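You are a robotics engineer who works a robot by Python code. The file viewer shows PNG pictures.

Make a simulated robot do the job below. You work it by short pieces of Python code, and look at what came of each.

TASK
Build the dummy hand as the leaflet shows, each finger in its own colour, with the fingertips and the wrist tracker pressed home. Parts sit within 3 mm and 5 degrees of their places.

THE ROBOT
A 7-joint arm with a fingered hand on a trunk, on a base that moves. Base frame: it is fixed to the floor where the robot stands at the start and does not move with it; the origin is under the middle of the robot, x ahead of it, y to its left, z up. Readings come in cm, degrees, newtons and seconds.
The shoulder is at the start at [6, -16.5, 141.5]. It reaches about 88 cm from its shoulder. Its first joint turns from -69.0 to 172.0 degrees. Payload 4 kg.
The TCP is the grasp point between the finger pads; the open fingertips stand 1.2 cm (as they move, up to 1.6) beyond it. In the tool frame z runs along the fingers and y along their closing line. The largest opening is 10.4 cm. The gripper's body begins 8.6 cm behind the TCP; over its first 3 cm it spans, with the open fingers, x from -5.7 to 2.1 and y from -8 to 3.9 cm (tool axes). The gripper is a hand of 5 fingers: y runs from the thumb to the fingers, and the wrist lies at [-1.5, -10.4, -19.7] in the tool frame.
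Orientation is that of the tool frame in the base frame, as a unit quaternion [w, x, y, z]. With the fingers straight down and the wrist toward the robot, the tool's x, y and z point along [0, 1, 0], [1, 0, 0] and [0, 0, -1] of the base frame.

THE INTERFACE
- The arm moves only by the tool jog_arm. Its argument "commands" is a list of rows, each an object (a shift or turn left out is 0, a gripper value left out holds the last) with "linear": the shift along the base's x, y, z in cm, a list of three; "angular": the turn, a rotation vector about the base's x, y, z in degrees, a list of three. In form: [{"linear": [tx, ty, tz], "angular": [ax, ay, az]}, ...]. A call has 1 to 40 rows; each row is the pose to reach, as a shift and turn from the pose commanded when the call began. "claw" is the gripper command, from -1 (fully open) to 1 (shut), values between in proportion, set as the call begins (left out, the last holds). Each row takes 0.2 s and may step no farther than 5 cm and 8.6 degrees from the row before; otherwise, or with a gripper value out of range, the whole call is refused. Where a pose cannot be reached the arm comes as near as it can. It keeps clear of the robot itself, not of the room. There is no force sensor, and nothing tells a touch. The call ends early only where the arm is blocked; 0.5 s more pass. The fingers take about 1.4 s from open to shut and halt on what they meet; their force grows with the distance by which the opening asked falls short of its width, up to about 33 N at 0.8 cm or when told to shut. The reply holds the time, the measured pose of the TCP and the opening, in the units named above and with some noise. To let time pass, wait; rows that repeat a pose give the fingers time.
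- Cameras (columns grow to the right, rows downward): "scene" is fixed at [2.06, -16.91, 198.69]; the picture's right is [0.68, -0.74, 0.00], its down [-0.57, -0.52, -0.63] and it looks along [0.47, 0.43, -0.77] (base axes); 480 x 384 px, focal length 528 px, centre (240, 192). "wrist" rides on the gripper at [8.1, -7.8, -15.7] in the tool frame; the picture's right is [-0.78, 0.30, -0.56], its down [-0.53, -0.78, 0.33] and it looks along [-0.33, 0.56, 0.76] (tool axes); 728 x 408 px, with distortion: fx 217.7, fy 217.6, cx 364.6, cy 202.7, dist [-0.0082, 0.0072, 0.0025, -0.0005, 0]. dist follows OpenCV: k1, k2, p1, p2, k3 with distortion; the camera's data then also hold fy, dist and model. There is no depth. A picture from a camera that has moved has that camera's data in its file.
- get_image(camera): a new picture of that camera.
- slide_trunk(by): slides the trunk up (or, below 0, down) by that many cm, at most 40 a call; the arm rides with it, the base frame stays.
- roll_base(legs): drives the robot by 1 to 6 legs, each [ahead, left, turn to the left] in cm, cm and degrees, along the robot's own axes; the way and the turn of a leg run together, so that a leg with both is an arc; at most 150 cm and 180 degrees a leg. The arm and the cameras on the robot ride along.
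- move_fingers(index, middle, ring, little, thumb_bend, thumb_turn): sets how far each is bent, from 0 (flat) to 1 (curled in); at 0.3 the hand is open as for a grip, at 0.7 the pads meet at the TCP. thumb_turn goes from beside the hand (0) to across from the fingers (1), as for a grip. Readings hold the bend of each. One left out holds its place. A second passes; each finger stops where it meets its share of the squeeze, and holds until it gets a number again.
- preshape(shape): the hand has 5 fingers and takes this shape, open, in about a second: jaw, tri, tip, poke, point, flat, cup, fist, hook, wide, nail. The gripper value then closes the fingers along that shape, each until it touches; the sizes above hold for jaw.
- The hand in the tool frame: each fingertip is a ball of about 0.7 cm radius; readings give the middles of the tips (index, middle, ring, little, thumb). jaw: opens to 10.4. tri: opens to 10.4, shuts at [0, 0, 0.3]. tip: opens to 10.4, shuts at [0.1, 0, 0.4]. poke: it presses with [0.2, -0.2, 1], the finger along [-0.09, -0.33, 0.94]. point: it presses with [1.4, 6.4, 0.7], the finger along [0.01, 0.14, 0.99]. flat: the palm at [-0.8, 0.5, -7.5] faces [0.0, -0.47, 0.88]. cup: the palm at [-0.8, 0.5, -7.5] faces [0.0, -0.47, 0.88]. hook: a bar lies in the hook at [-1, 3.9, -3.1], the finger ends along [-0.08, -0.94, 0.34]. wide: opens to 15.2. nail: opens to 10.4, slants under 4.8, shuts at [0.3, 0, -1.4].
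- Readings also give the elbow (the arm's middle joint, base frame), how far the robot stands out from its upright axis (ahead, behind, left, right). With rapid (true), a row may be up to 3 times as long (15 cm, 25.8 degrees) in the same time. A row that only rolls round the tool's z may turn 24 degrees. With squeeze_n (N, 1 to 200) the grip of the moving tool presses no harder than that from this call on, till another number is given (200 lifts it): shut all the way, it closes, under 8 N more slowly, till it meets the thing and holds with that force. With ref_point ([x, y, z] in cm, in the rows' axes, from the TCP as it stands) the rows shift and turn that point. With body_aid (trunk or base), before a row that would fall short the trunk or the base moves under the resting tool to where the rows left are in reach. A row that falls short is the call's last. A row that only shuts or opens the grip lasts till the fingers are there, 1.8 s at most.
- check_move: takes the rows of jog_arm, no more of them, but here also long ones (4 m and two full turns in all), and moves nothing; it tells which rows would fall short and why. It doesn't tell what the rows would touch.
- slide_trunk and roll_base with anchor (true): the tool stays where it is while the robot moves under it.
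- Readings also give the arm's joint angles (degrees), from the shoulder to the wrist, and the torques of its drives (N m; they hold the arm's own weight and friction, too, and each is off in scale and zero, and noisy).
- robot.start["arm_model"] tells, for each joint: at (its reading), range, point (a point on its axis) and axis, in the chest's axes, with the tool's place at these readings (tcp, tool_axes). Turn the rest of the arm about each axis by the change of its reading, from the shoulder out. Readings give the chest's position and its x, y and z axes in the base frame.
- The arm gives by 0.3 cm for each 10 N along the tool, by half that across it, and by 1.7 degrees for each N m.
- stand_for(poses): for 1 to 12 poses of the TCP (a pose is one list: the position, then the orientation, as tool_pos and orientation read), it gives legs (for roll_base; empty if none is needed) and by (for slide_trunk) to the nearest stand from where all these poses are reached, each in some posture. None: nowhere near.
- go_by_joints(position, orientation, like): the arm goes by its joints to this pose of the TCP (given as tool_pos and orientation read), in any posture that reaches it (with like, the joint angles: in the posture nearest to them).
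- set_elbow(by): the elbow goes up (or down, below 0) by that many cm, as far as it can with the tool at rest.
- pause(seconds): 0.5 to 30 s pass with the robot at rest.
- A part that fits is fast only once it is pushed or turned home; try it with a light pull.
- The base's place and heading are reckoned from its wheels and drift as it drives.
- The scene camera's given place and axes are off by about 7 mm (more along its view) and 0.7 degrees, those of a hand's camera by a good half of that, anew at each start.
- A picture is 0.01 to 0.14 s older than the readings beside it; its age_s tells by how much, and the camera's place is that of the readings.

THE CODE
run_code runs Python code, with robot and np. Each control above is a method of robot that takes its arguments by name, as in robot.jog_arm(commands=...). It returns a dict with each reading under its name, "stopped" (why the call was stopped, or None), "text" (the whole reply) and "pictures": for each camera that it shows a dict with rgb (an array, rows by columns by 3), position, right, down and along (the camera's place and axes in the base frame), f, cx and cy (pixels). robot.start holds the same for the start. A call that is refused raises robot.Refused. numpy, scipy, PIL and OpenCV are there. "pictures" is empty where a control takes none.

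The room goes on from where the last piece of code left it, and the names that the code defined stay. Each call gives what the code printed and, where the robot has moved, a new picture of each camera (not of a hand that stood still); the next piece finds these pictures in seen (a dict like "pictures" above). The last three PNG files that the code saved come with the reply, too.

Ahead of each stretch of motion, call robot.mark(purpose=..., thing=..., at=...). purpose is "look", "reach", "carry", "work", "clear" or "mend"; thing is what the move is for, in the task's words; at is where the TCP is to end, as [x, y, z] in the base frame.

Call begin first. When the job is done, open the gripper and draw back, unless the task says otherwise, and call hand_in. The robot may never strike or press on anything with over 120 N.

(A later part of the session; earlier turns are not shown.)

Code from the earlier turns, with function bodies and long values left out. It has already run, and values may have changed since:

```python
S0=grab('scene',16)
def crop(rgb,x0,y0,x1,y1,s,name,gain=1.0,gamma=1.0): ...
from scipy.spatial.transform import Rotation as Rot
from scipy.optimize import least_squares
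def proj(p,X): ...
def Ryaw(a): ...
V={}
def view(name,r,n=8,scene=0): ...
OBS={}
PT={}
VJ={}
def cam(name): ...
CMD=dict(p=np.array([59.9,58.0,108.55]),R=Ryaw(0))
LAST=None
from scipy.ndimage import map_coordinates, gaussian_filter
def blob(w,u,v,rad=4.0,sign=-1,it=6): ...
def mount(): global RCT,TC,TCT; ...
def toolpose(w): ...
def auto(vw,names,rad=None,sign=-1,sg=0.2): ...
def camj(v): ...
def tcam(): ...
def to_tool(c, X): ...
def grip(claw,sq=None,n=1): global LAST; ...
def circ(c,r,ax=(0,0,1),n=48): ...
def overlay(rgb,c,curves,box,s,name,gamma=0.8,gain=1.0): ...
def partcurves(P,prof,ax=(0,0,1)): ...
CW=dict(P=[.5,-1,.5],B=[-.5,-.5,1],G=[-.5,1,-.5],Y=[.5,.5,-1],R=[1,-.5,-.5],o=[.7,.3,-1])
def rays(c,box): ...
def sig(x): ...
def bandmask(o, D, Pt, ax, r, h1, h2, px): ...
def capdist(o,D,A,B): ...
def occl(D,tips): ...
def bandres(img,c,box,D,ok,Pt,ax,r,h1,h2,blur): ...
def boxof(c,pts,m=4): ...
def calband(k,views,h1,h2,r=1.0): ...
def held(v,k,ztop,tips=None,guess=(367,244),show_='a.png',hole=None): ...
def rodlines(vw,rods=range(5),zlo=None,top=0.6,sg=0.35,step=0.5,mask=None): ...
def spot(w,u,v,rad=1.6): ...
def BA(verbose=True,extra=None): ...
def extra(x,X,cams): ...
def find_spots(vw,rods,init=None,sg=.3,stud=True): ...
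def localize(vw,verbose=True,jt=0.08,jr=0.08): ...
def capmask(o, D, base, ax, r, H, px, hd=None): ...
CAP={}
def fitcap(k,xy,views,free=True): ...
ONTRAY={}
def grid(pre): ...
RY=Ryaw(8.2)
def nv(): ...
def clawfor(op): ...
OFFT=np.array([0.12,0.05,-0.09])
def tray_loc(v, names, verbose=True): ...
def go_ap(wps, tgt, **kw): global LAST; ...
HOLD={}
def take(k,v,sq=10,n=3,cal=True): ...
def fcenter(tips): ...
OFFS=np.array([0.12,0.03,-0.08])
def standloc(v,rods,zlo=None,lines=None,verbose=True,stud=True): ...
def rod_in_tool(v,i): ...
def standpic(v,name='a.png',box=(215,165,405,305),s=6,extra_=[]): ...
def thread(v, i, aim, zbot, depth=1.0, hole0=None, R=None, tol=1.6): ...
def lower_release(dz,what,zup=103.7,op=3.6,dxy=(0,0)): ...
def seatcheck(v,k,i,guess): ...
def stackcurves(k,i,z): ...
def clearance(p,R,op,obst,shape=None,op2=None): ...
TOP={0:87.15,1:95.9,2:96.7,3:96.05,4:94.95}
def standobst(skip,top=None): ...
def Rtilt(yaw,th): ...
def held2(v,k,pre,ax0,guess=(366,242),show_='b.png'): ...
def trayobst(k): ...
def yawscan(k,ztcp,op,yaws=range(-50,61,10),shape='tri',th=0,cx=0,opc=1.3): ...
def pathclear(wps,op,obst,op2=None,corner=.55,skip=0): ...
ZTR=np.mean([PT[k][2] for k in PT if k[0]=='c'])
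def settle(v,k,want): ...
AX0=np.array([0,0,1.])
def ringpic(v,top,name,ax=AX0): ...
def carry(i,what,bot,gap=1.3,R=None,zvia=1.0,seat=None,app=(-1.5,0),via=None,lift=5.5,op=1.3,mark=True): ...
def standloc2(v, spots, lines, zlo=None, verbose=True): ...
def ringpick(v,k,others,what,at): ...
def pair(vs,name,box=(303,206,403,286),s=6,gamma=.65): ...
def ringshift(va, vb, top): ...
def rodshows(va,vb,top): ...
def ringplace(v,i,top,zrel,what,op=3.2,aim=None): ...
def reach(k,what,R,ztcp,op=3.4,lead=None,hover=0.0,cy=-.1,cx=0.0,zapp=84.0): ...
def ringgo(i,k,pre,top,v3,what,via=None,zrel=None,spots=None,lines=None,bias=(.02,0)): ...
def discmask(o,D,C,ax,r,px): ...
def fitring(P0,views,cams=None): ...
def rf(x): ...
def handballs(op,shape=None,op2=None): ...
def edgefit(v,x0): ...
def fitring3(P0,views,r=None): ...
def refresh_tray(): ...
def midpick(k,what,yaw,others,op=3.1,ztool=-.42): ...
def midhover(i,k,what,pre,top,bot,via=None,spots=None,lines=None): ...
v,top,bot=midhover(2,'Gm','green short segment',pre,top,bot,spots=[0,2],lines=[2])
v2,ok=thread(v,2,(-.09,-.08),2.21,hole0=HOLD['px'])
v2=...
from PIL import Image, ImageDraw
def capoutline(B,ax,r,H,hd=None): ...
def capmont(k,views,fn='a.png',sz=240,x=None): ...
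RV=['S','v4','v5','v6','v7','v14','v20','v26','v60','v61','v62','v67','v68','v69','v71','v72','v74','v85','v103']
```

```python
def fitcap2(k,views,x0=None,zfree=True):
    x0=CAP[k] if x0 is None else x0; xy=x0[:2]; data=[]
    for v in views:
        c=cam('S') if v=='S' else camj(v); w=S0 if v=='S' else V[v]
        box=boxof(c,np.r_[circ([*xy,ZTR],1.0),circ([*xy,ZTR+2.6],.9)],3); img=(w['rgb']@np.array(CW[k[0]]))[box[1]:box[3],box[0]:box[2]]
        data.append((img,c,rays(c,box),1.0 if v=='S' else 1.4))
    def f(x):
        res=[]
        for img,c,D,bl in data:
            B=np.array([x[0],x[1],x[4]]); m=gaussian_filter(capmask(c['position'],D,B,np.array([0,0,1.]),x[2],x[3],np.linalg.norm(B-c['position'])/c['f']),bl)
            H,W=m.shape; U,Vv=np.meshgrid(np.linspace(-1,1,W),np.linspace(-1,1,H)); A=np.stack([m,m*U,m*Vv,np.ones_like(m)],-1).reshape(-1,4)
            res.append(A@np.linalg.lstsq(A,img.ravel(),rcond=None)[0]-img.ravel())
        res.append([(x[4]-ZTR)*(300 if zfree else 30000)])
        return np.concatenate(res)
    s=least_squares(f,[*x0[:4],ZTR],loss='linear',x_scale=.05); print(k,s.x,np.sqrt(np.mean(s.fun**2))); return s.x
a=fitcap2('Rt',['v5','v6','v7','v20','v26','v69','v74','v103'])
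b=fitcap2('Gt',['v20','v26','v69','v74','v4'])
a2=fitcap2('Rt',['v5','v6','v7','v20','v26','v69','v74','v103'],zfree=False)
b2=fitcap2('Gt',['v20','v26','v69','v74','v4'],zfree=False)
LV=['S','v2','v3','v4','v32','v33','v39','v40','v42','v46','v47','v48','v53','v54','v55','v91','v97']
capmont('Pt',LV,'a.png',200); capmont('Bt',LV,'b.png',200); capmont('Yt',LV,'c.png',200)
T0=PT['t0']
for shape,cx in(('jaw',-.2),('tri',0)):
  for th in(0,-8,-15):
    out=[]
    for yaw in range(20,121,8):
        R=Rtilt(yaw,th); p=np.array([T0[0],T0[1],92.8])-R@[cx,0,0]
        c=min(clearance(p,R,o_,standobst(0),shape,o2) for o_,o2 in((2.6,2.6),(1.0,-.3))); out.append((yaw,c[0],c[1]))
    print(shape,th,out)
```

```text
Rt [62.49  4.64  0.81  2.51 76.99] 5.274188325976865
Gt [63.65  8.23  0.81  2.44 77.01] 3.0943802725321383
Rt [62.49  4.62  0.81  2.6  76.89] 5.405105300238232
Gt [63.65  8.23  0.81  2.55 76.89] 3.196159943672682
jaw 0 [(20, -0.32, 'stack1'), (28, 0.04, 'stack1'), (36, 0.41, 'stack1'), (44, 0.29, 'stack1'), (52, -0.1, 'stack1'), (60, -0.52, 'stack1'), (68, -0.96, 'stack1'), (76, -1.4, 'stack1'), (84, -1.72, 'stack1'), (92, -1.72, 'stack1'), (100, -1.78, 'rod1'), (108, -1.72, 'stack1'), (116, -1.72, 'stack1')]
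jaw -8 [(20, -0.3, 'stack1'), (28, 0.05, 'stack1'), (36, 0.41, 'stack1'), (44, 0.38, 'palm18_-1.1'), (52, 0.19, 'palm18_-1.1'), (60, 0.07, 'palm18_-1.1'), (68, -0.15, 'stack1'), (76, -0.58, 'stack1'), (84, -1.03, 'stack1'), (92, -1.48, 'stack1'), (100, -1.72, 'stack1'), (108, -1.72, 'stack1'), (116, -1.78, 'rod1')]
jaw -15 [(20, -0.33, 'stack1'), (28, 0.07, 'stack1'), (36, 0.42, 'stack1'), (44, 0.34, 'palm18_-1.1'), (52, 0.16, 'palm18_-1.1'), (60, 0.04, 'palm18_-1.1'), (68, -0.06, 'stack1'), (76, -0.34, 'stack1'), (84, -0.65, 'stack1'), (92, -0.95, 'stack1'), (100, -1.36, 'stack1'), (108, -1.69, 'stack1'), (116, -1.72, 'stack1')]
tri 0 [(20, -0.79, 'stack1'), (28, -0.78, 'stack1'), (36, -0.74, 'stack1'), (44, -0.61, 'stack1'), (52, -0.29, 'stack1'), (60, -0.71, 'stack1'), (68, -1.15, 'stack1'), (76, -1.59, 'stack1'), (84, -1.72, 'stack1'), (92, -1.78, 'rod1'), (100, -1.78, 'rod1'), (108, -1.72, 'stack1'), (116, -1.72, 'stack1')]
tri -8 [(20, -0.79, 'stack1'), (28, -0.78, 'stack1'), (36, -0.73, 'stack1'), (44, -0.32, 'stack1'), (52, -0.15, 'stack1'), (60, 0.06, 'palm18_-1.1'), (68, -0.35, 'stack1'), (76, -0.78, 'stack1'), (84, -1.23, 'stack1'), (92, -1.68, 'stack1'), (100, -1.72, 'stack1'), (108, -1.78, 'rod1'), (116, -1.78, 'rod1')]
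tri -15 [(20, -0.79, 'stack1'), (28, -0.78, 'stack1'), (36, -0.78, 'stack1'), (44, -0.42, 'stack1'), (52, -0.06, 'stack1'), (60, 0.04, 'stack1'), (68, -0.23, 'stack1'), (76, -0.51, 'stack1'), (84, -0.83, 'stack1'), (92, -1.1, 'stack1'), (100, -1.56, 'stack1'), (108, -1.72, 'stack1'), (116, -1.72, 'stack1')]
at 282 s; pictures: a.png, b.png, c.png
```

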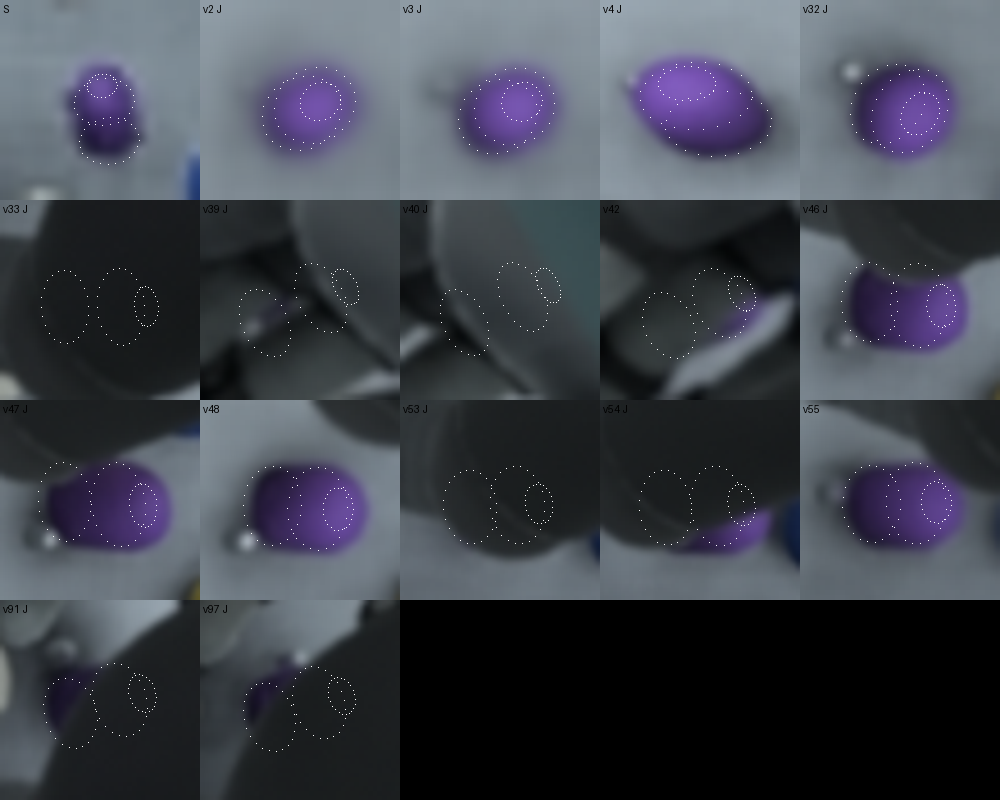

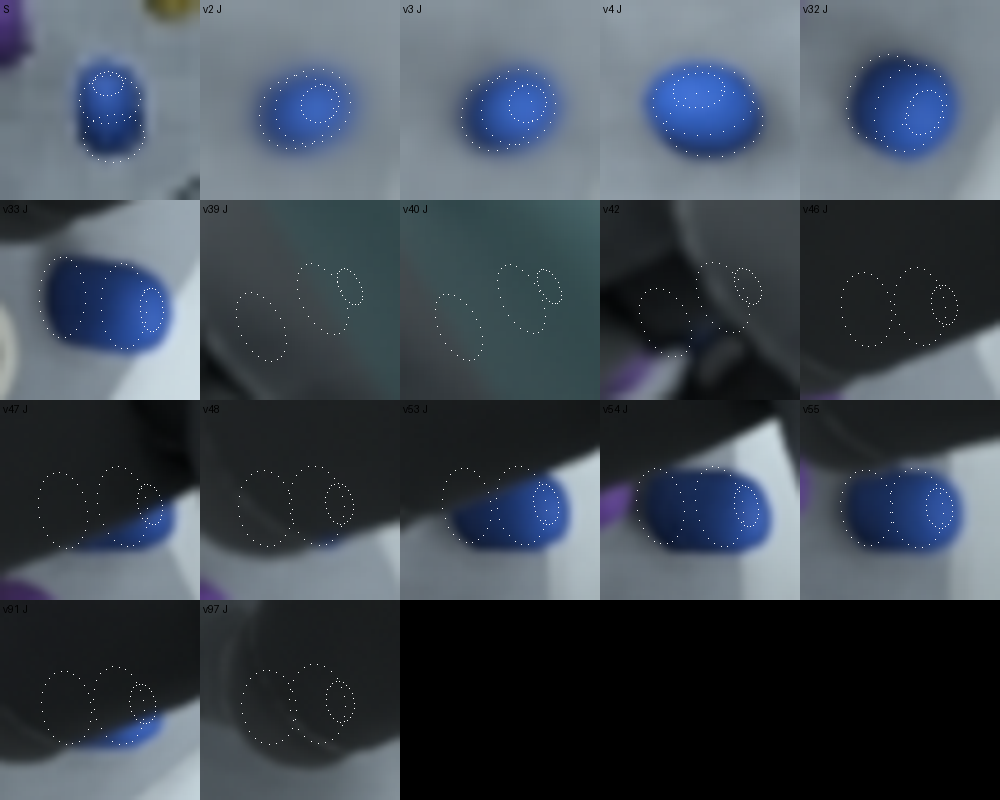

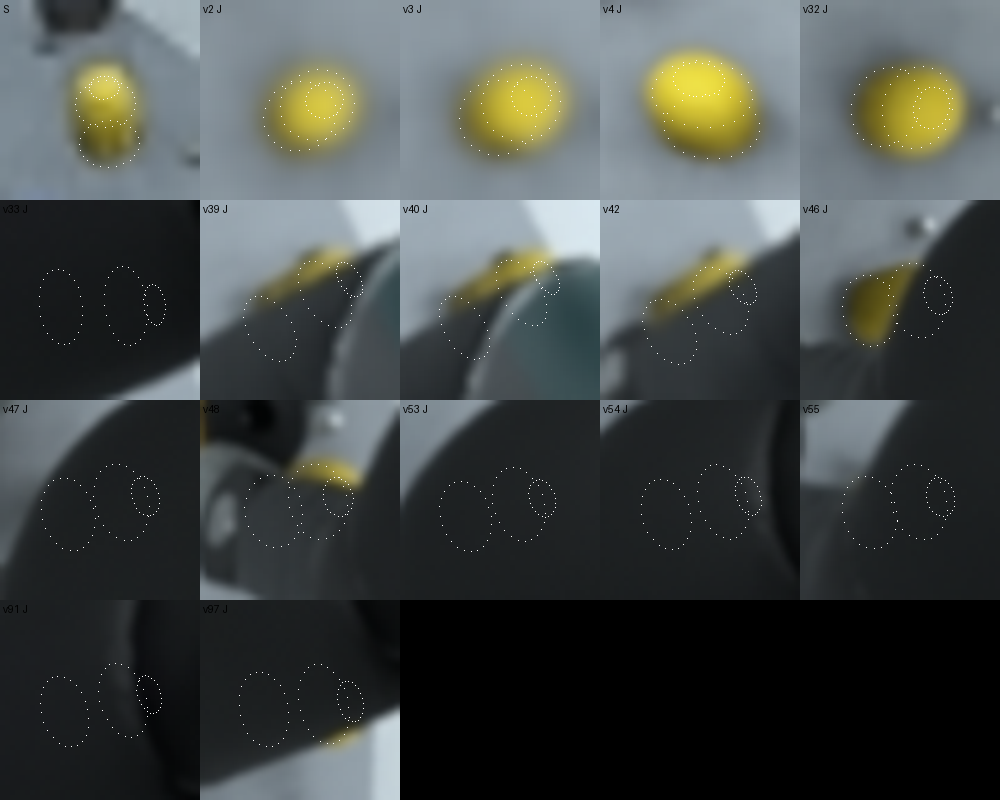

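```python
ZC=76.96
res={}
res['Rt']=a; res['Gt']=b
res['Pt']=fitcap2('Pt',['v3','v4','v32','v48','v55'])
res['Bt']=fitcap2('Bt',['v3','v4','v32','v33','v54','v55'])
res['Yt']=fitcap2('Yt',['v2','v3','v4','v32'])
for k,x in res.items(): CAP[k]=x[:4].copy(); ONTRAY[k]=(x[0],x[1],.82,ZC+2.5)
print(OFFT,OFFS,AX0)
yawscan('Rt',ZC+1.7,2.9,yaws=range(-20,61,10),shape='jaw',cx=-.2,opc=1.0)
for k in('Gt','Pt','Bt','Yt'): yawscan(k,ZC+1.7,2.9,yaws=range(-40,91,10),opc=1.0)
print(LAST.keys())
```

```text
Pt [61.27 60.75  0.78  2.55 76.95] 1.704963775120534
Bt [61.41 56.53  0.78  2.51 77.04] 4.782997322555422
Yt [65.71 58.7   0.79  2.34 77.12] 3.809629938884603
[ 0.12  0.05 -0.09] [ 0.12  0.03 -0.08] [0. 0. 1.]
Rt jaw [(-20, 0.46, 'e13'), (-10, 0.51, 'e13'), (0, 0.57, 'e13'), (10, 0.72, 'e13'), (20, 0.6, 'Gt'), (30, 0.14, 'Gt'), (40, -0.38, 'Gt'), (50, -0.78, 'Gt'), (60, -0.78, 'Gt')]
Gt tri [(-40, 0.27, 'e12'), (-30, 0.17, 'e12'), (-20, 0.09, 'e12'), (-10, 0.05, 'e12'), (0, 0.04, 'e12'), (10, 0.04, 'e12'), (20, 0.05, 'e12'), (30, 0.1, 'e12'), (40, 0.18, 'e12'), (50, -0.05, 'Rt'), (60, -0.43, 'Rt'), (70, -0.65, 'Rt'), (80, -0.61, 'Rt'), (90, -0.32, 'Rt')]
Pt tri [(-40, -0.11, 'Yt'), (-30, 0.04, 'Yt'), (-20, 0.06, 'Yt'), (-10, -0.11, 'Yt'), (0, 0.04, 'Yt'), (10, 0.44, 'Yt'), (20, 0.29, 'd12'), (30, 0.16, 'd12'), (40, 0.08, 'd12'), (50, 0.07, 'd12'), (60, 0.07, 'd12'), (70, 0.12, 'd12'), (80, -0.08, 'Bt'), (90, -0.26, 'Bt')]
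Bt tri [(-40, 0.51, 'd13'), (-30, 0.53, 'd13'), (-20, 0.54, 'd13'), (-10, 0.49, 'Yt'), (0, 0.04, 'Yt'), (10, -0.18, 'Yt'), (20, -0.08, 'Yt'), (30, 0.04, 'Yt'), (40, -0.18, 'Yt'), (50, -0.08, 'Yt'), (60, -0.21, 'Pt'), (70, -0.65, 'Pt'), (80, -0.75, 'Pt'), (90, -0.41, 'Pt')]
Yt tri [(-40, 0.07, 'd23'), (-30, 0.07, 'd23'), (-20, 0.15, 'd23'), (-10, 0.32, 'd23'), (0, 0.48, 'd23'), (10, 0.57, 'Bt'), (20, 0.31, 'Bt'), (30, 0.24, 'Bt'), (40, 0.37, 'Bt'), (50, 0.67, 'Bt'), (60, 0.73, 'd22'), (70, 0.93, 'd22'), (80, 0.79, 'd23'), (90, 0.54, 'd23')]
dict_keys(['stopped', 'text', 'time', 'tool_pos', 'orientation', 'opening', 'shape', 'bend', 'fingertips', 'joint angles', 'joint torques', 'elbow', "joints allow a turn about the tool's z of", 'trunk travel left (down, up)', 'robot x, y, heading', 'stands out', 'chest position', 'chest axes', 'pictures'])
at 282 s; pictures: none, as the robot has not moved
```

```python
def capfit(v,k,B0,tips=None,tilt=False,ax0=AX0,show_='b.png',prior=None,H=None,tsd=4.0):
    # fingertip cap in the tool frame; B0 = middle of its base, whose height along ax0 is held fixed
    w=V[v]; t=tcam(); tips=tips or w['read']['fingertips']; r,H=.80,(H or 2.5); ax0=np.array(ax0,float)
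    e1=np.cross([0,1,0],ax0); e1/=np.linalg.norm(e1); e2=np.cross(ax0,e1); B0=np.array(B0,float)
    box=boxof(t,np.r_[circ(B0,1.1,ax0),circ(B0-ax0*H,1.0,ax0)],3); D=rays(t,box); ok=~occl(D,tips)
    img=(w['rgb']@np.array(CW[k[0]]))[box[1]:box[3],box[0]:box[2]]
    def pose(x):
        ax=ax0+e1*x[2]+e2*x[3]; ax/=np.linalg.norm(ax); G=B0-ax0*1.3+e1*x[0]+e2*x[1]; return G+ax*1.3,ax
    def f(x):
        B,ax=pose(x); m=gaussian_filter(capmask(t['position'],D,B,-ax,r,H,np.linalg.norm(B-t['position'])/t['f']),1.4)
        h,w_=m.shape; U,Vv=np.meshgrid(np.linspace(-1,1,w_),np.linspace(-1,1,h)); A=np.stack([m,m*U,m*Vv,m*U*U,m*Vv*Vv,m*U*Vv,np.ones_like(m)],-1)[ok]
        e=A@np.linalg.lstsq(A,img[ok],rcond=None)[0]-img[ok]
        return np.r_[e,x[2:]/np.radians(tsd if tilt else .01)*15]
    s=least_squares(f,np.zeros(4),x_scale=[.05,.05,.02,.02],diff_step=None); B,ax=pose(s.x)
    print(v,k,'base',B,'mid',B-ax*1.3,'tilt',np.degrees(s.x[2:]),'rms %.1f'%np.sqrt(np.mean(s.fun**2)))
    if show_: overlay(w['rgb'],t,[(L,'white') for L in capoutline(B,-ax,r,H)],(325,212,400,275),12,show_)
    return B,ax
def cap_in_tool(v,k): return to_tool(cam(v),np.array([*CAP[k][:2],ZC]))[0]
x,y=CAP['Rt'][:2]
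robot.mark(purpose='reach',thing='red fingertip',at=[round(x,1),round(y,1),78.7])
r=robot.preshape(shape='jaw'); SHAPE='jaw'; print(r['fingertips'],r['tool_pos'])
v=reach('Rt','red fingertip',RY,ZC+1.7,op=2.9,cx=-.22,cy=-.08)
pre=cap_in_tool(v,'Rt'); print(pre,LAST['fingertips'])
B,ax=capfit(v,'Rt',pre); crop(V[v]['rgb'],290,180,450,340,6,'d.png')
```

```text
[[0.67, 5.52, 0.4], [-1.17, 5.67, 0.41], [-2.71, 4.89, 0.21], [-4.36, 4.59, -1.43], [0.01, -5.82, 0.22]] [86.62, 62.74, 103.51]
path clearance (1.54, 'rod2', [0.6, 2.2, 0.4], [85.0, 61.5, 103.5]) (1.22, 'Gt', [0.6, 2.2, 0.4], [62.4, 4.8, 80.6])
t 287.9 pos [62.42, 4.87, 78.48] err [ 0.    0.05 -0.27] rot err [ 0.09 -0.08 -0.17] q [ 37.  75. -78.  71. 127. -14. -46.] elb [ 29.   6. 120.]
[-0.06  0.11  1.45] [[0.62, 2.23, 0.42], [-1.09, 2.17, 0.42], [-2.72, 2.22, 0.06], [-4.34, 2.35, -1.14], [0.06, -2.21, 0.28]]
v109 Rt base [-0.15  0.19  1.45] mid [-0.15  0.19  0.15] tilt [ 0. -0.] rms 3.8
at 288 s; pictures: scene, wrist, b.png, d.png
```

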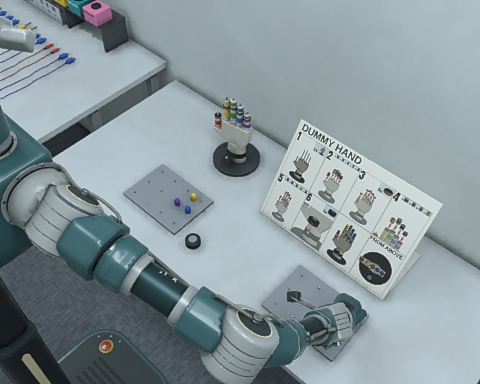

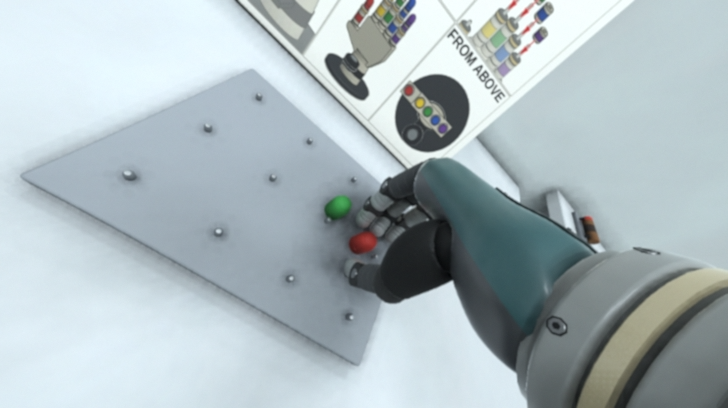

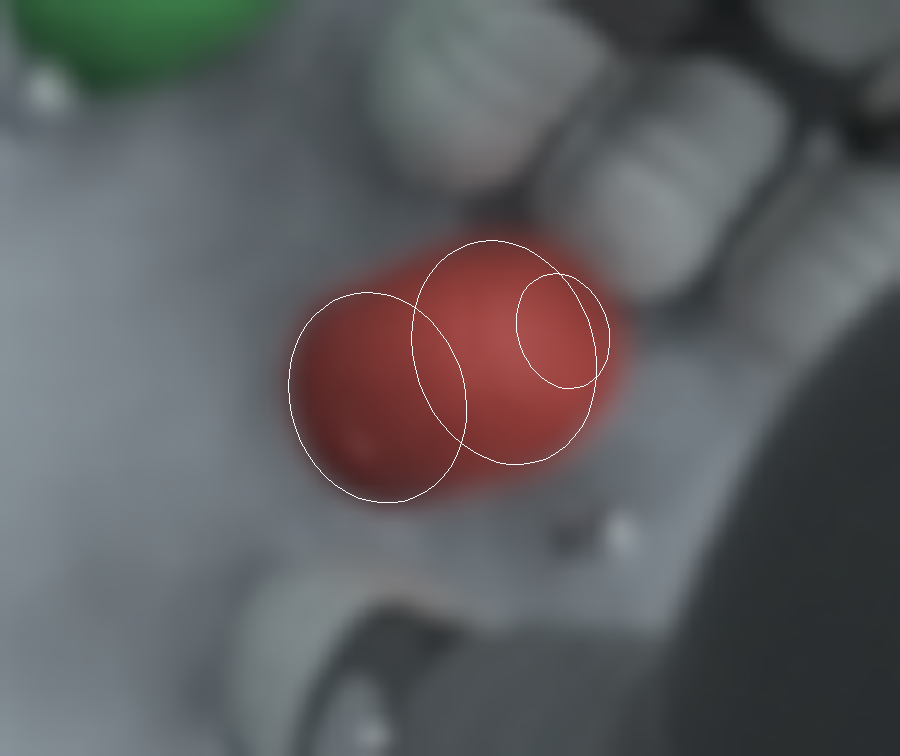

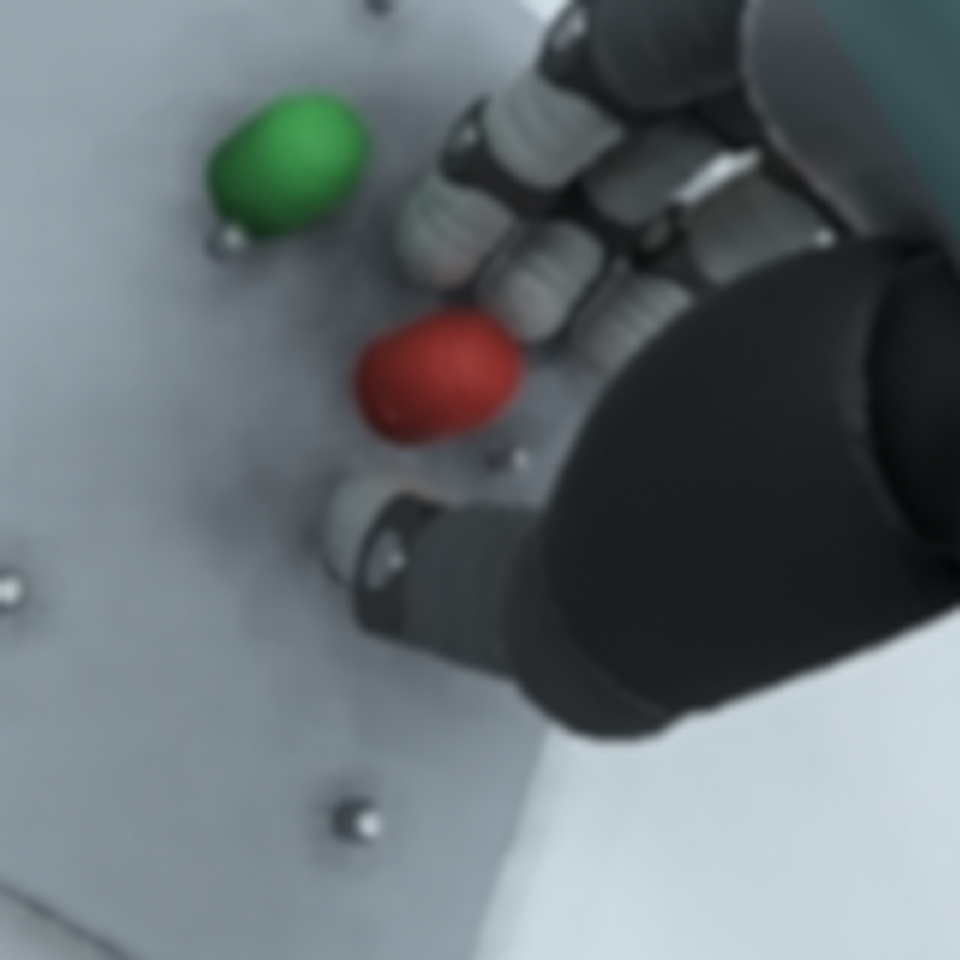

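```python
r=grip(1,10,3); del ONTRAY['Rt']; v2=nv(); view(v2,r,n=8); print(fcenter(r['fingertips']),r['fingertips'])
B0=B.copy(); B0[2]=1.5
B1,ax1=capfit(v2,'Rt',B0,show_=None); B1,ax1=capfit(v2,'Rt',B0,tilt=True)
Bp,_=capfit(v,'Rt',B0,show_=None)
```

```text
t 290.3 None open 0.88 tips [[0.66, 1.14, 0.37], [-1.14, 1.26, 0.41], [0.03, -1.28, 0.23]] [62.51, 4.95, 78.64]
[-0.31  0.1   1.42] [[0.66, 1.14, 0.37], [-1.14, 1.26, 0.41], [-2.69, 0.65, 0.09], [-4.28, 0.85, -1.13], [0.03, -1.28, 0.23]]
v110 Rt base [-0.19  0.12  1.5 ] mid [-0.19  0.12  0.2 ] tilt [ 0. -0.] rms 2.8
v110 Rt base [-0.16  0.03  1.5 ] mid [-0.19  0.11  0.2 ] tilt [ 0.98 -3.61] rms 2.7
v109 Rt base [-0.18  0.22  1.5 ] mid [-0.18  0.22  0.2 ] tilt [ 0. -0.] rms 3.9
at 290 s; pictures: scene, wrist, b.png
```

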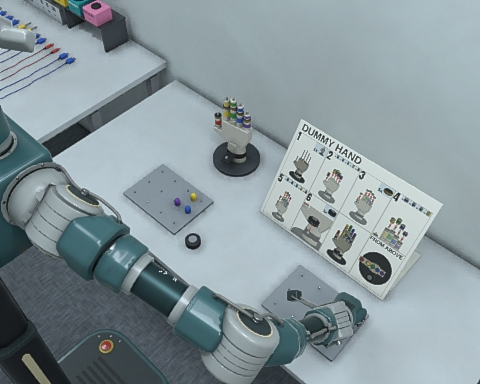

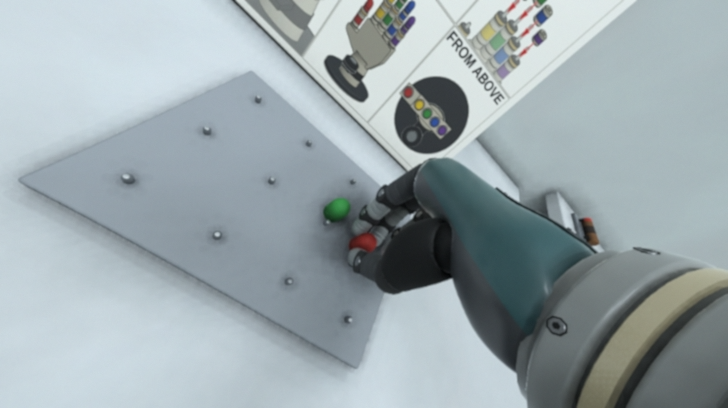

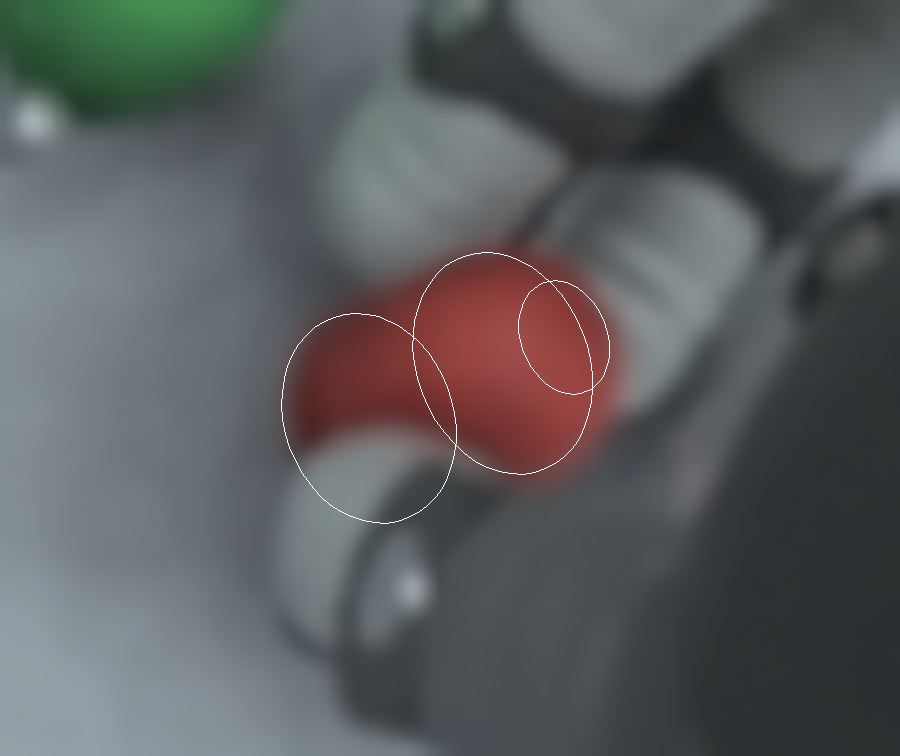

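```python
R39=Ryaw(39)
v=carry(0,'red fingertip',(-.22,.08,1.58),gap=1.6,R=R39,app=(-1.2,1.2),via=(78.5,73,96),seat=92.8,op=1.0)
B1,ax1=capfit(v,'Rt',(-.22,.08,1.58),show_=None); B1,ax1=capfit(v,'Rt',(-.22,.08,1.58),tilt=True); print(fcenter(LAST['fingertips']))
standloc2(v,[0],[]); print('rod',rod_in_tool(v,0),'raw',to_tool(cam(v),PT['t0']+[0,0,.1])); standpic(v,box=(260,200,450,345),s=6)
```

```text
path clearance (0.28, 'stack1', [-4.2, 0.8, -1.2], [84.1, 69.5, 95.7])
t 296.0 pos [85.56, 68.36, 95.14] err [ 0.02  0.06 -0.2 ] rot err [ 0.05  0.1  -0.18] q [ 72.   2. -78.  48.  65. -49.   8.] elb [ 54.  40. 118.]
tips [[0.64, 1.11, 0.37], [-1.1, 1.12, 0.37], [-2.69, 0.65, 0.09], [-4.28, 0.85, -1.13], [0.03, -1.28, 0.23]]
v111 Rt base [-0.27  0.11  1.58] mid [-0.27  0.11  0.28] tilt [-0. -0.] rms 4.8
v111 Rt base [-0.24 -0.05  1.57] mid [-0.24  0.12  0.28] tilt [ 0.   -7.26] rms 4.1
[-0.24  0.06  1.37]
no spot 0 26.752813 -0.39999999999997726 -1.3000000000000114
loc v111 [ 0.01 -0.    0.  ] [ 0.01  0.02 -0.01] {'stud': [0.0, 0.1]} lines 0
rod [-0.4   0.12  3.21] raw [[-0.41  0.1   3.21]]
at 296 s; pictures: scene, wrist, b.png, a.png
```

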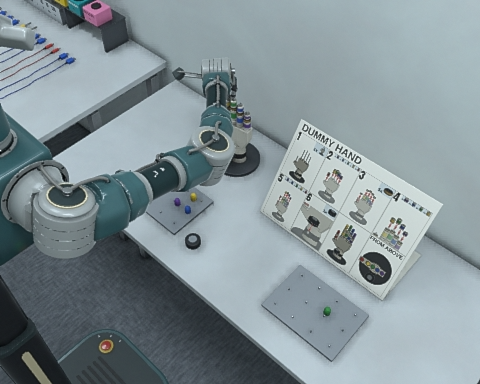

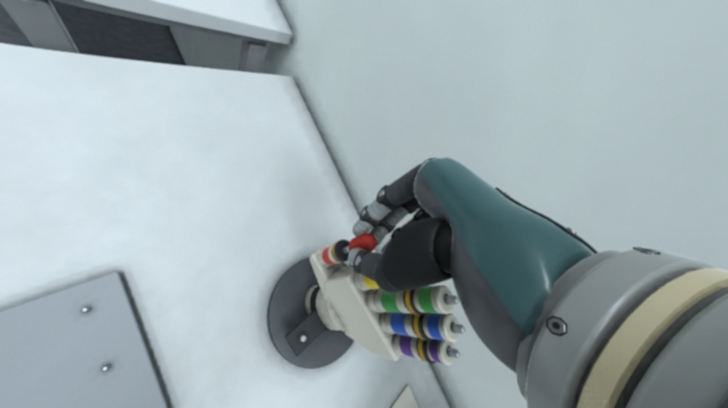

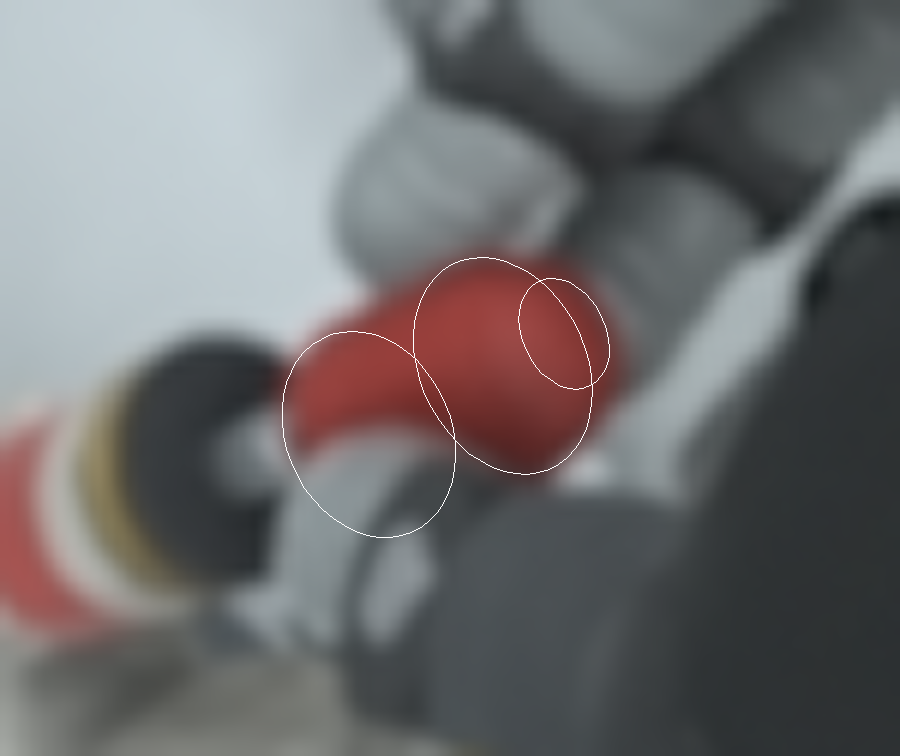

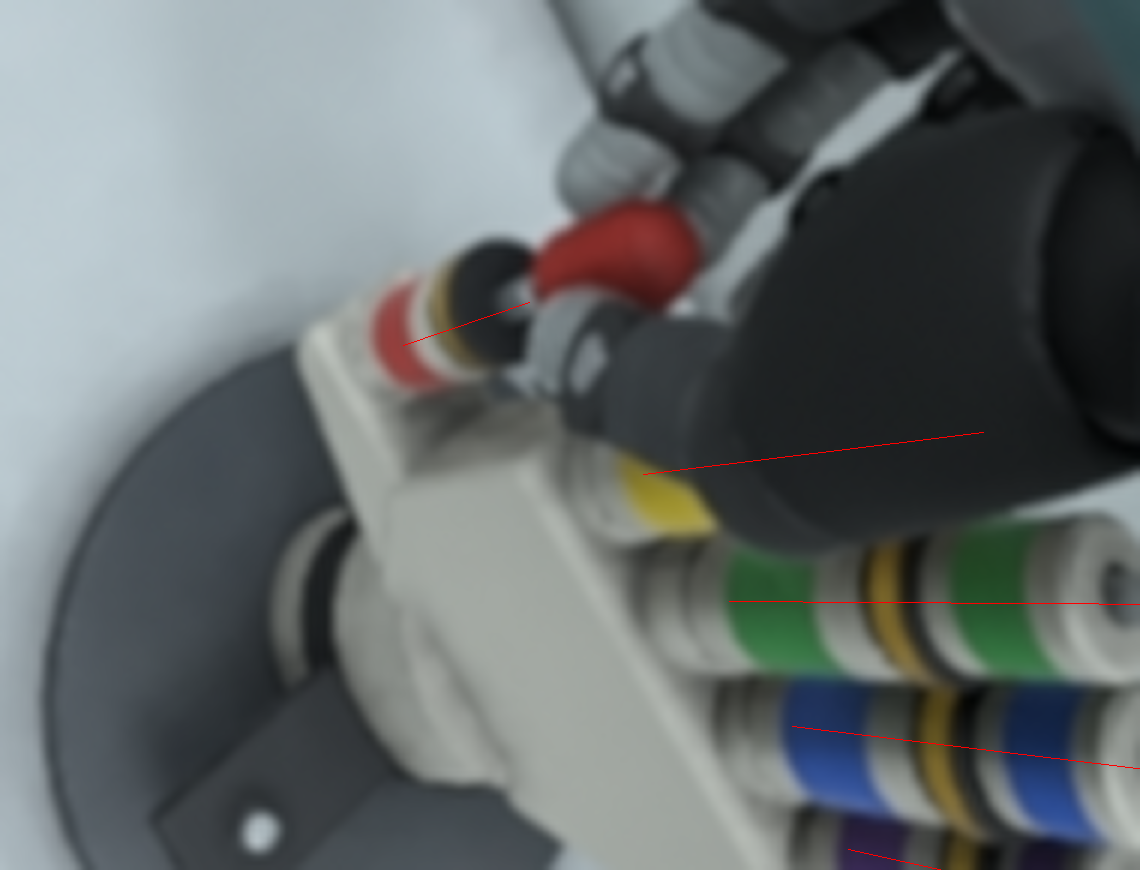

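```python
c=camj(v)
overlay(V[v]['rgb'],c,[(circ(PT['t%d'%i],.26),'red') for i in(2,3,4)]+[(circ([*PT['t%d'%i][:2],TOP[i]],.33),'yellow') for i in(2,3,4)],(415,280,480,370),11,'a.png')
overlay(V[v]['rgb'],c,[(circ(PT['t0'],.26),'red'),(circ([*PT['t0'][:2],TOP[0]],.3),'yellow'),(circ([*PT['t0'][:2],TOP[0]],1.05),'yellow')],(315,225,365,275),18,'b.png')
print([ (k,to_tool(cam(k),PT['t0']+[0,0,.1])[0], rod_in_tool(k,0)) for k in V if 'tcp' in V[k] and V[k]['tcp'][1]>67 and V[k]['tcp'][0]>84])
```

```text
[('v35', array([0.31, 0.05, 4.84]), array([0.4 , 0.  , 4.85])), ('v36', array([-0.16, -0.16,  1.79]), array([-0.16, -0.16,  1.79])), ('v37', array([-0.23, -0.22,  0.36]), array([-0.23, -0.22,  0.36])), ('v38', array([ 0.41, -0.14,  5.42]), array([ 0.41, -0.14,  5.42])), ('v43', array([-0.16,  0.24,  3.28]), array([-0.2 ,  0.22,  3.26])), ('v44', array([-0.26,  0.01,  0.19]), array([-0.26,  0.01,  0.19])), ('v45', array([-0.3 ,  0.22,  4.12]), array([-0.3 ,  0.22,  4.12])), ('v111', array([-0.41,  0.1 ,  3.21]), array([-0.4 ,  0.12,  3.21]))]
at 296 s; pictures: a.png, b.png
```

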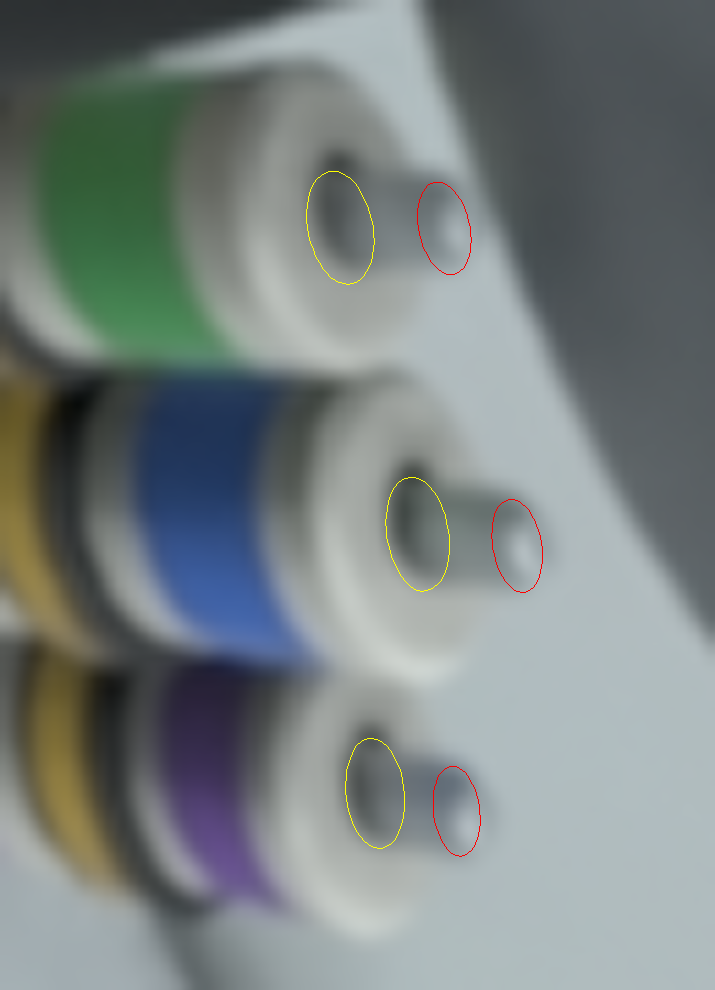

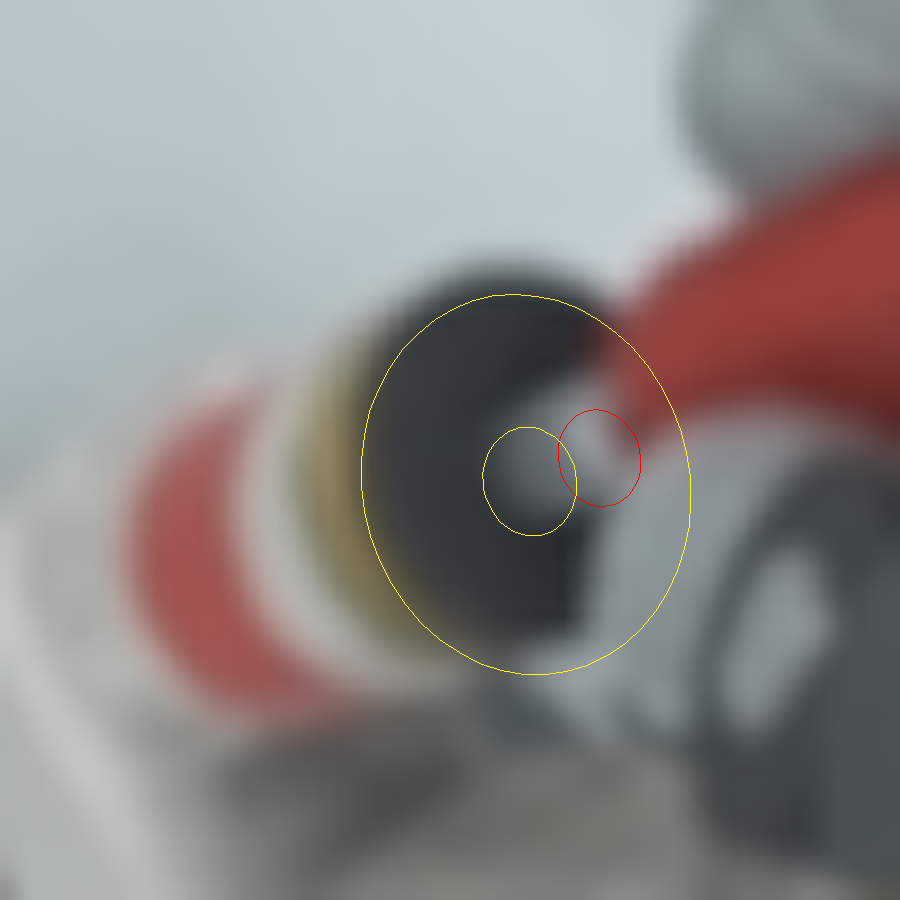

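```python
AM=robot.start['arm_model']
def jac(r):
    q=np.array(r['joint angles']); P_=np.array(AM['point'],float); A_=np.array(AM['axis'],float); tcp=np.array(AM['tcp'],float)
    for j in range(7):
        Rj=Rot.from_rotvec(A_[j]/np.linalg.norm(A_[j])*np.radians(q[j]-AM['at'][j])).as_matrix(); o=P_[j].copy()
        P_[j+1:]=(P_[j+1:]-o)@Rj.T+o; A_[j+1:]=A_[j+1:]@Rj.T; tcp=Rj@(tcp-o)+o
    C=np.array(r['chest axes']).T; J=np.cross(A_,(tcp-P_)/100)@C.T
    return J,C@tcp+np.array(r['chest position'])
def torq(n=6):
    T=[];P=[]
    for i in range(n):
        r=robot.get_image(camera='wrist')
        if 'joint torques' not in r: return None
        T.append(r['joint torques']); P.append(r['tool_pos'])
    return np.array(T),np.array(P)
print(jac(LAST)[0].round(2),jac(LAST)[1],LAST['tool_pos']); print(V[v]['r'].keys())
c=camj(v)
for i,d in((0,(-.1,-1.3)),(2,(0,-.8)),(3,(0,-.6)),(4,(0,-.6))): OBS[v]['t%d'%i]=(*(proj(c,PT['t%d'%i])[0]+d),.25 if i==0 else .5)
localize(v); print(rod_in_tool(v,0))
r0=LAST
v2,ok=thread(v,0,(-.24,.06),1.58,depth=.6)
B2,ax2=capfit(v2,'Rt',(-.22,.08,1.58),tilt=True); crop(V[v2]['rgb'],300,200,420,290,8,'a.png'); print(r0['joint torques'])
```

```text
[[ 0.33  0.    0.64]
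 [ 0.28 -0.71 -0.09]
 [ 0.1   0.12  0.3 ]
 [-0.22  0.36  0.15]
 [-0.13  0.13  0.  ]
 [ 0.13  0.15  0.1 ]
 [-0.01  0.03  0.01]] [85.62 68.45 95.29] [85.56, 68.36, 95.14]
dict_keys(['stopped', 'text', 'taken'])
loc v111 [0.03 0.01 0.02] [0.02 0.1  0.03] {'stud': [-0.2, -0.5], 't0': [-0.0, 0.5], 't2': [0.1, -0.2], 't3': [0.1, -0.2], 't4': [0.1, -0.1]} lines 0
[-0.33  0.16  3.15]
corr [ 0.14 -0.01 -1.57]
t 297.1 pos [85.65, 68.42, 93.54] err [-0.02  0.13  0.38] rot err [ 0.1  -0.05 -0.18] q [ 71.   1. -78.  45.  65. -47.   6.] elb [ 54.  40. 117.]
tips [[0.64, 1.11, 0.37], [-1.1, 1.12, 0.37], [0.03, -1.28, 0.23]] [25.95, -0.34, 4.37, 0.53, 0.14, 0.28, -0.01]
v112 Rt base [-0.19 -0.03  1.57] mid [-0.26  0.11  0.28] tilt [ 3.17 -6.57] rms 6.8
[30.33, -0.11, 5.82, 1.19, 0.05, 0.64, 0.09]
at 297 s; pictures: scene, wrist, b.png, a.png
```

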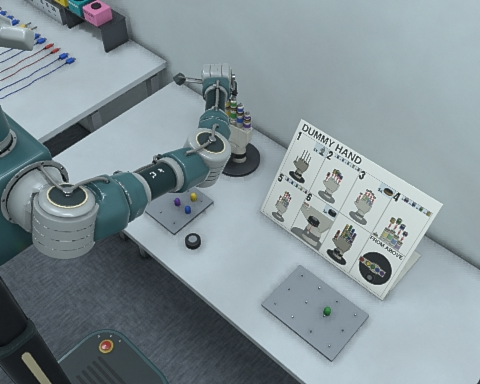

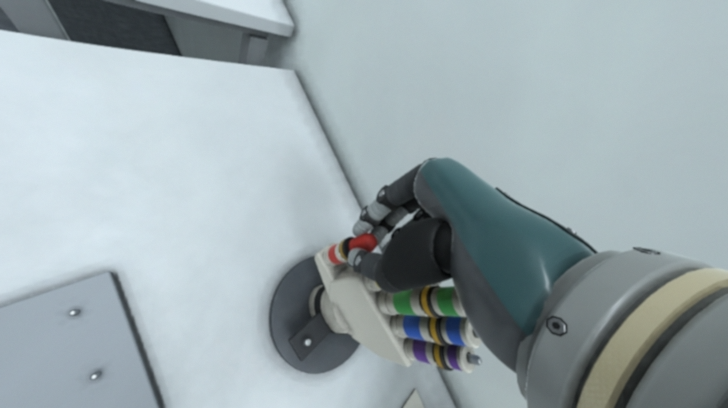

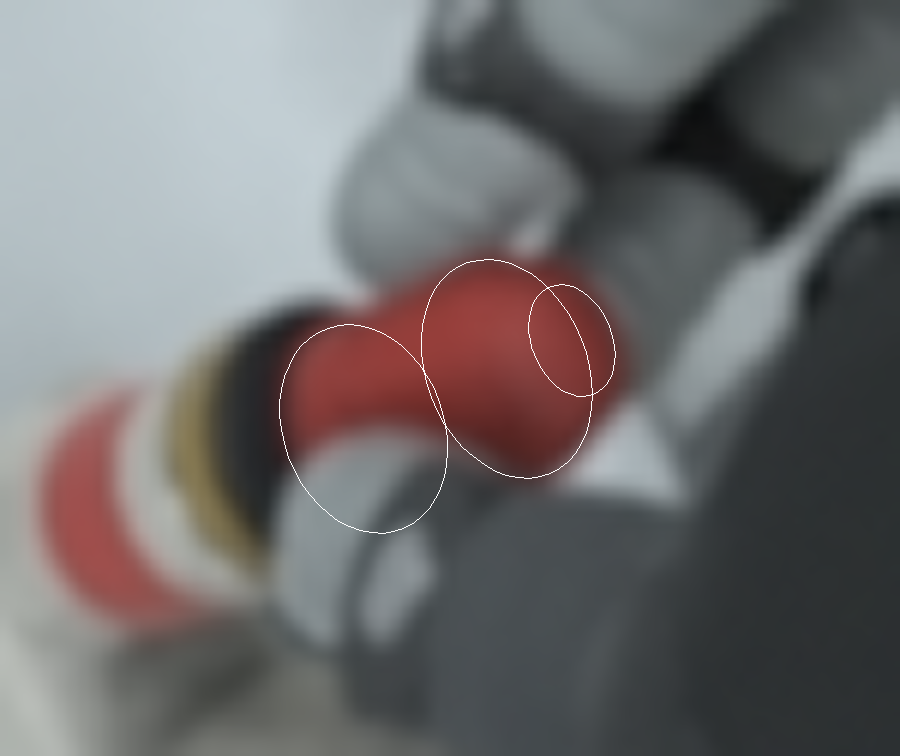

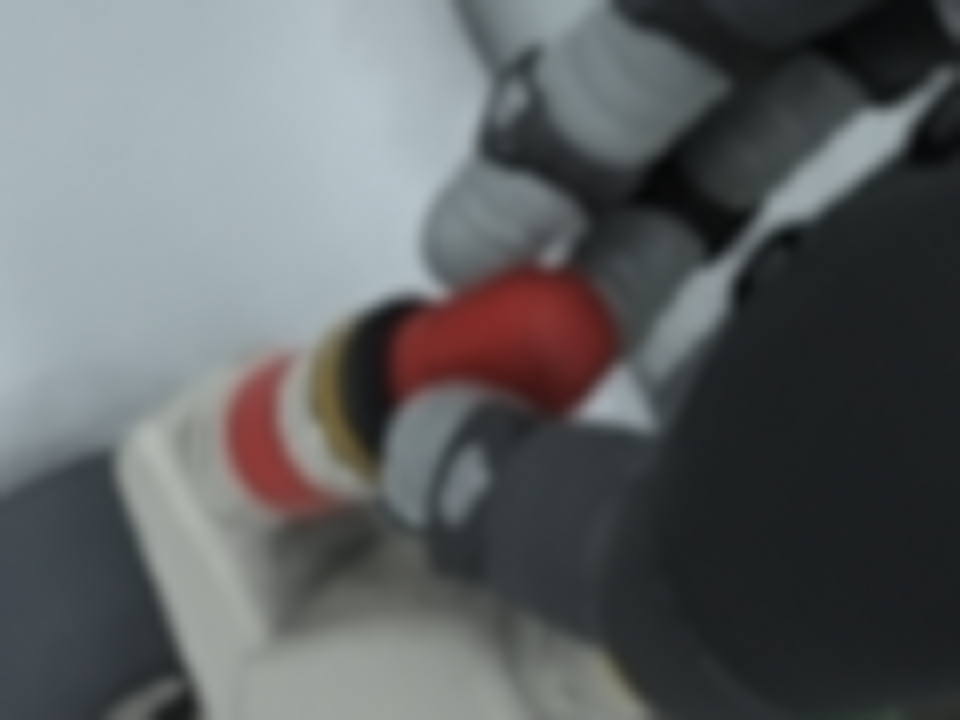

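```python
import cv2
def track(va,vb,P,h=7,rad=4,ch=None):
    # follow the patch round the 3-D point P from view va (located) into view vb
    ca,cb=camj(va),cam(vb); a=proj(ca,P)[0]; b=proj(cb,P)[0]
    s=((P-ca['position'])@ca['along'])/((P-cb['position'])@cb['along'])
    g=np.arange(-h,h+.1,.5); X,Y=np.meshgrid(g,g); Wt=np.exp(-(X**2+Y**2)/(2*(h*.6)**2))
    A=np.stack([map_coordinates(V[va]['rgb'][...,j],[a[1]+Y,a[0]+X],order=1) for j in range(3)])
    def f(d):
        Bq=np.stack([map_coordinates(V[vb]['rgb'][...,j],[b[1]+d[1]+Y*s,b[0]+d[0]+X*s],order=1) for j in range(3)])
        return ((Bq*d[2]+d[3]-A)*Wt).ravel()
    best=min((least_squares(f,[dx,dy,1,0],loss='soft_l1',f_scale=4,diff_step=None,x_scale=[1,1,.1,10]) for dx in(-1.5,.01,1.5) for dy in(-1.5,.01,1.5)),key=lambda s:s.cost)
    return b+best.x[:2],best.x[:2],np.sqrt(np.mean(best.fun**2))
ca=camj(v); T0=PT['t0']; dirc=(ca['position']-T0)*[1,1,0]; dirc/=np.linalg.norm(dirc)
feat={'f_red':np.array([*T0[:2],88.7])+dirc*.9,'f_stud':PT['stud'].copy(),'f_t4':PT['t4'].copy(),'f_ring':np.array([*T0[:2],90.7])+dirc*1.0,'f_pur':np.array([*PT['t4'][:2],93.2])+dirc*.9}
OBS[v2]={}
for k,P in feat.items():
    PT[k]=P; uv,d,e=track(v,v2,P,h=5 if k!='f_ring' else 4); print(k,uv,d,e); OBS[v2][k]=(*uv,.3)
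localize(v2,jt=.15); print(rod_in_tool(v2,0),to_tool(cam(v2),PT['t0']+[0,0,.1]))
c=camj(v2)
overlay(V[v2]['rgb'],c,[(circ(PT['t0'],.26),'yellow'),(circ([*PT['t0'][:2],TOP[0]],1.05),'yellow'),(circ([*PT['t0'][:2],92.05],.8),'cyan'),(circ([*PT['t0'][:2],93.75],.8),'cyan')],(325,220,385,270),16,'b.png')
```

```text
f_red [331.97 255.25] [-0.14 -1.42] 1.3745386280236513
f_stud [307.05 341.57] [-0.01 -1.41] 2.668460493331847
f_t4 [477.7  359.22] [-0.93 -2.42] 1.8536437892322646
f_ring [340.89 252.24] [ 0.   -1.57] 2.5677309658008367
f_pur [419.61 354.16] [-0.06 -1.47] 0.993909832788017
loc v112 [0.   0.   0.01] [ 0.01  0.12 -0.06] {'f_red': [0.1, 0.1], 'f_stud': [-0.0, 0.0], 'f_t4': [0.3, 0.1], 'f_ring': [-0.1, 0.1], 'f_pur': [-0.3, -0.4]} lines 0
[-0.29  0.02  1.38] [[-0.34 -0.1   1.36]]
at 297 s; pictures: b.png
```

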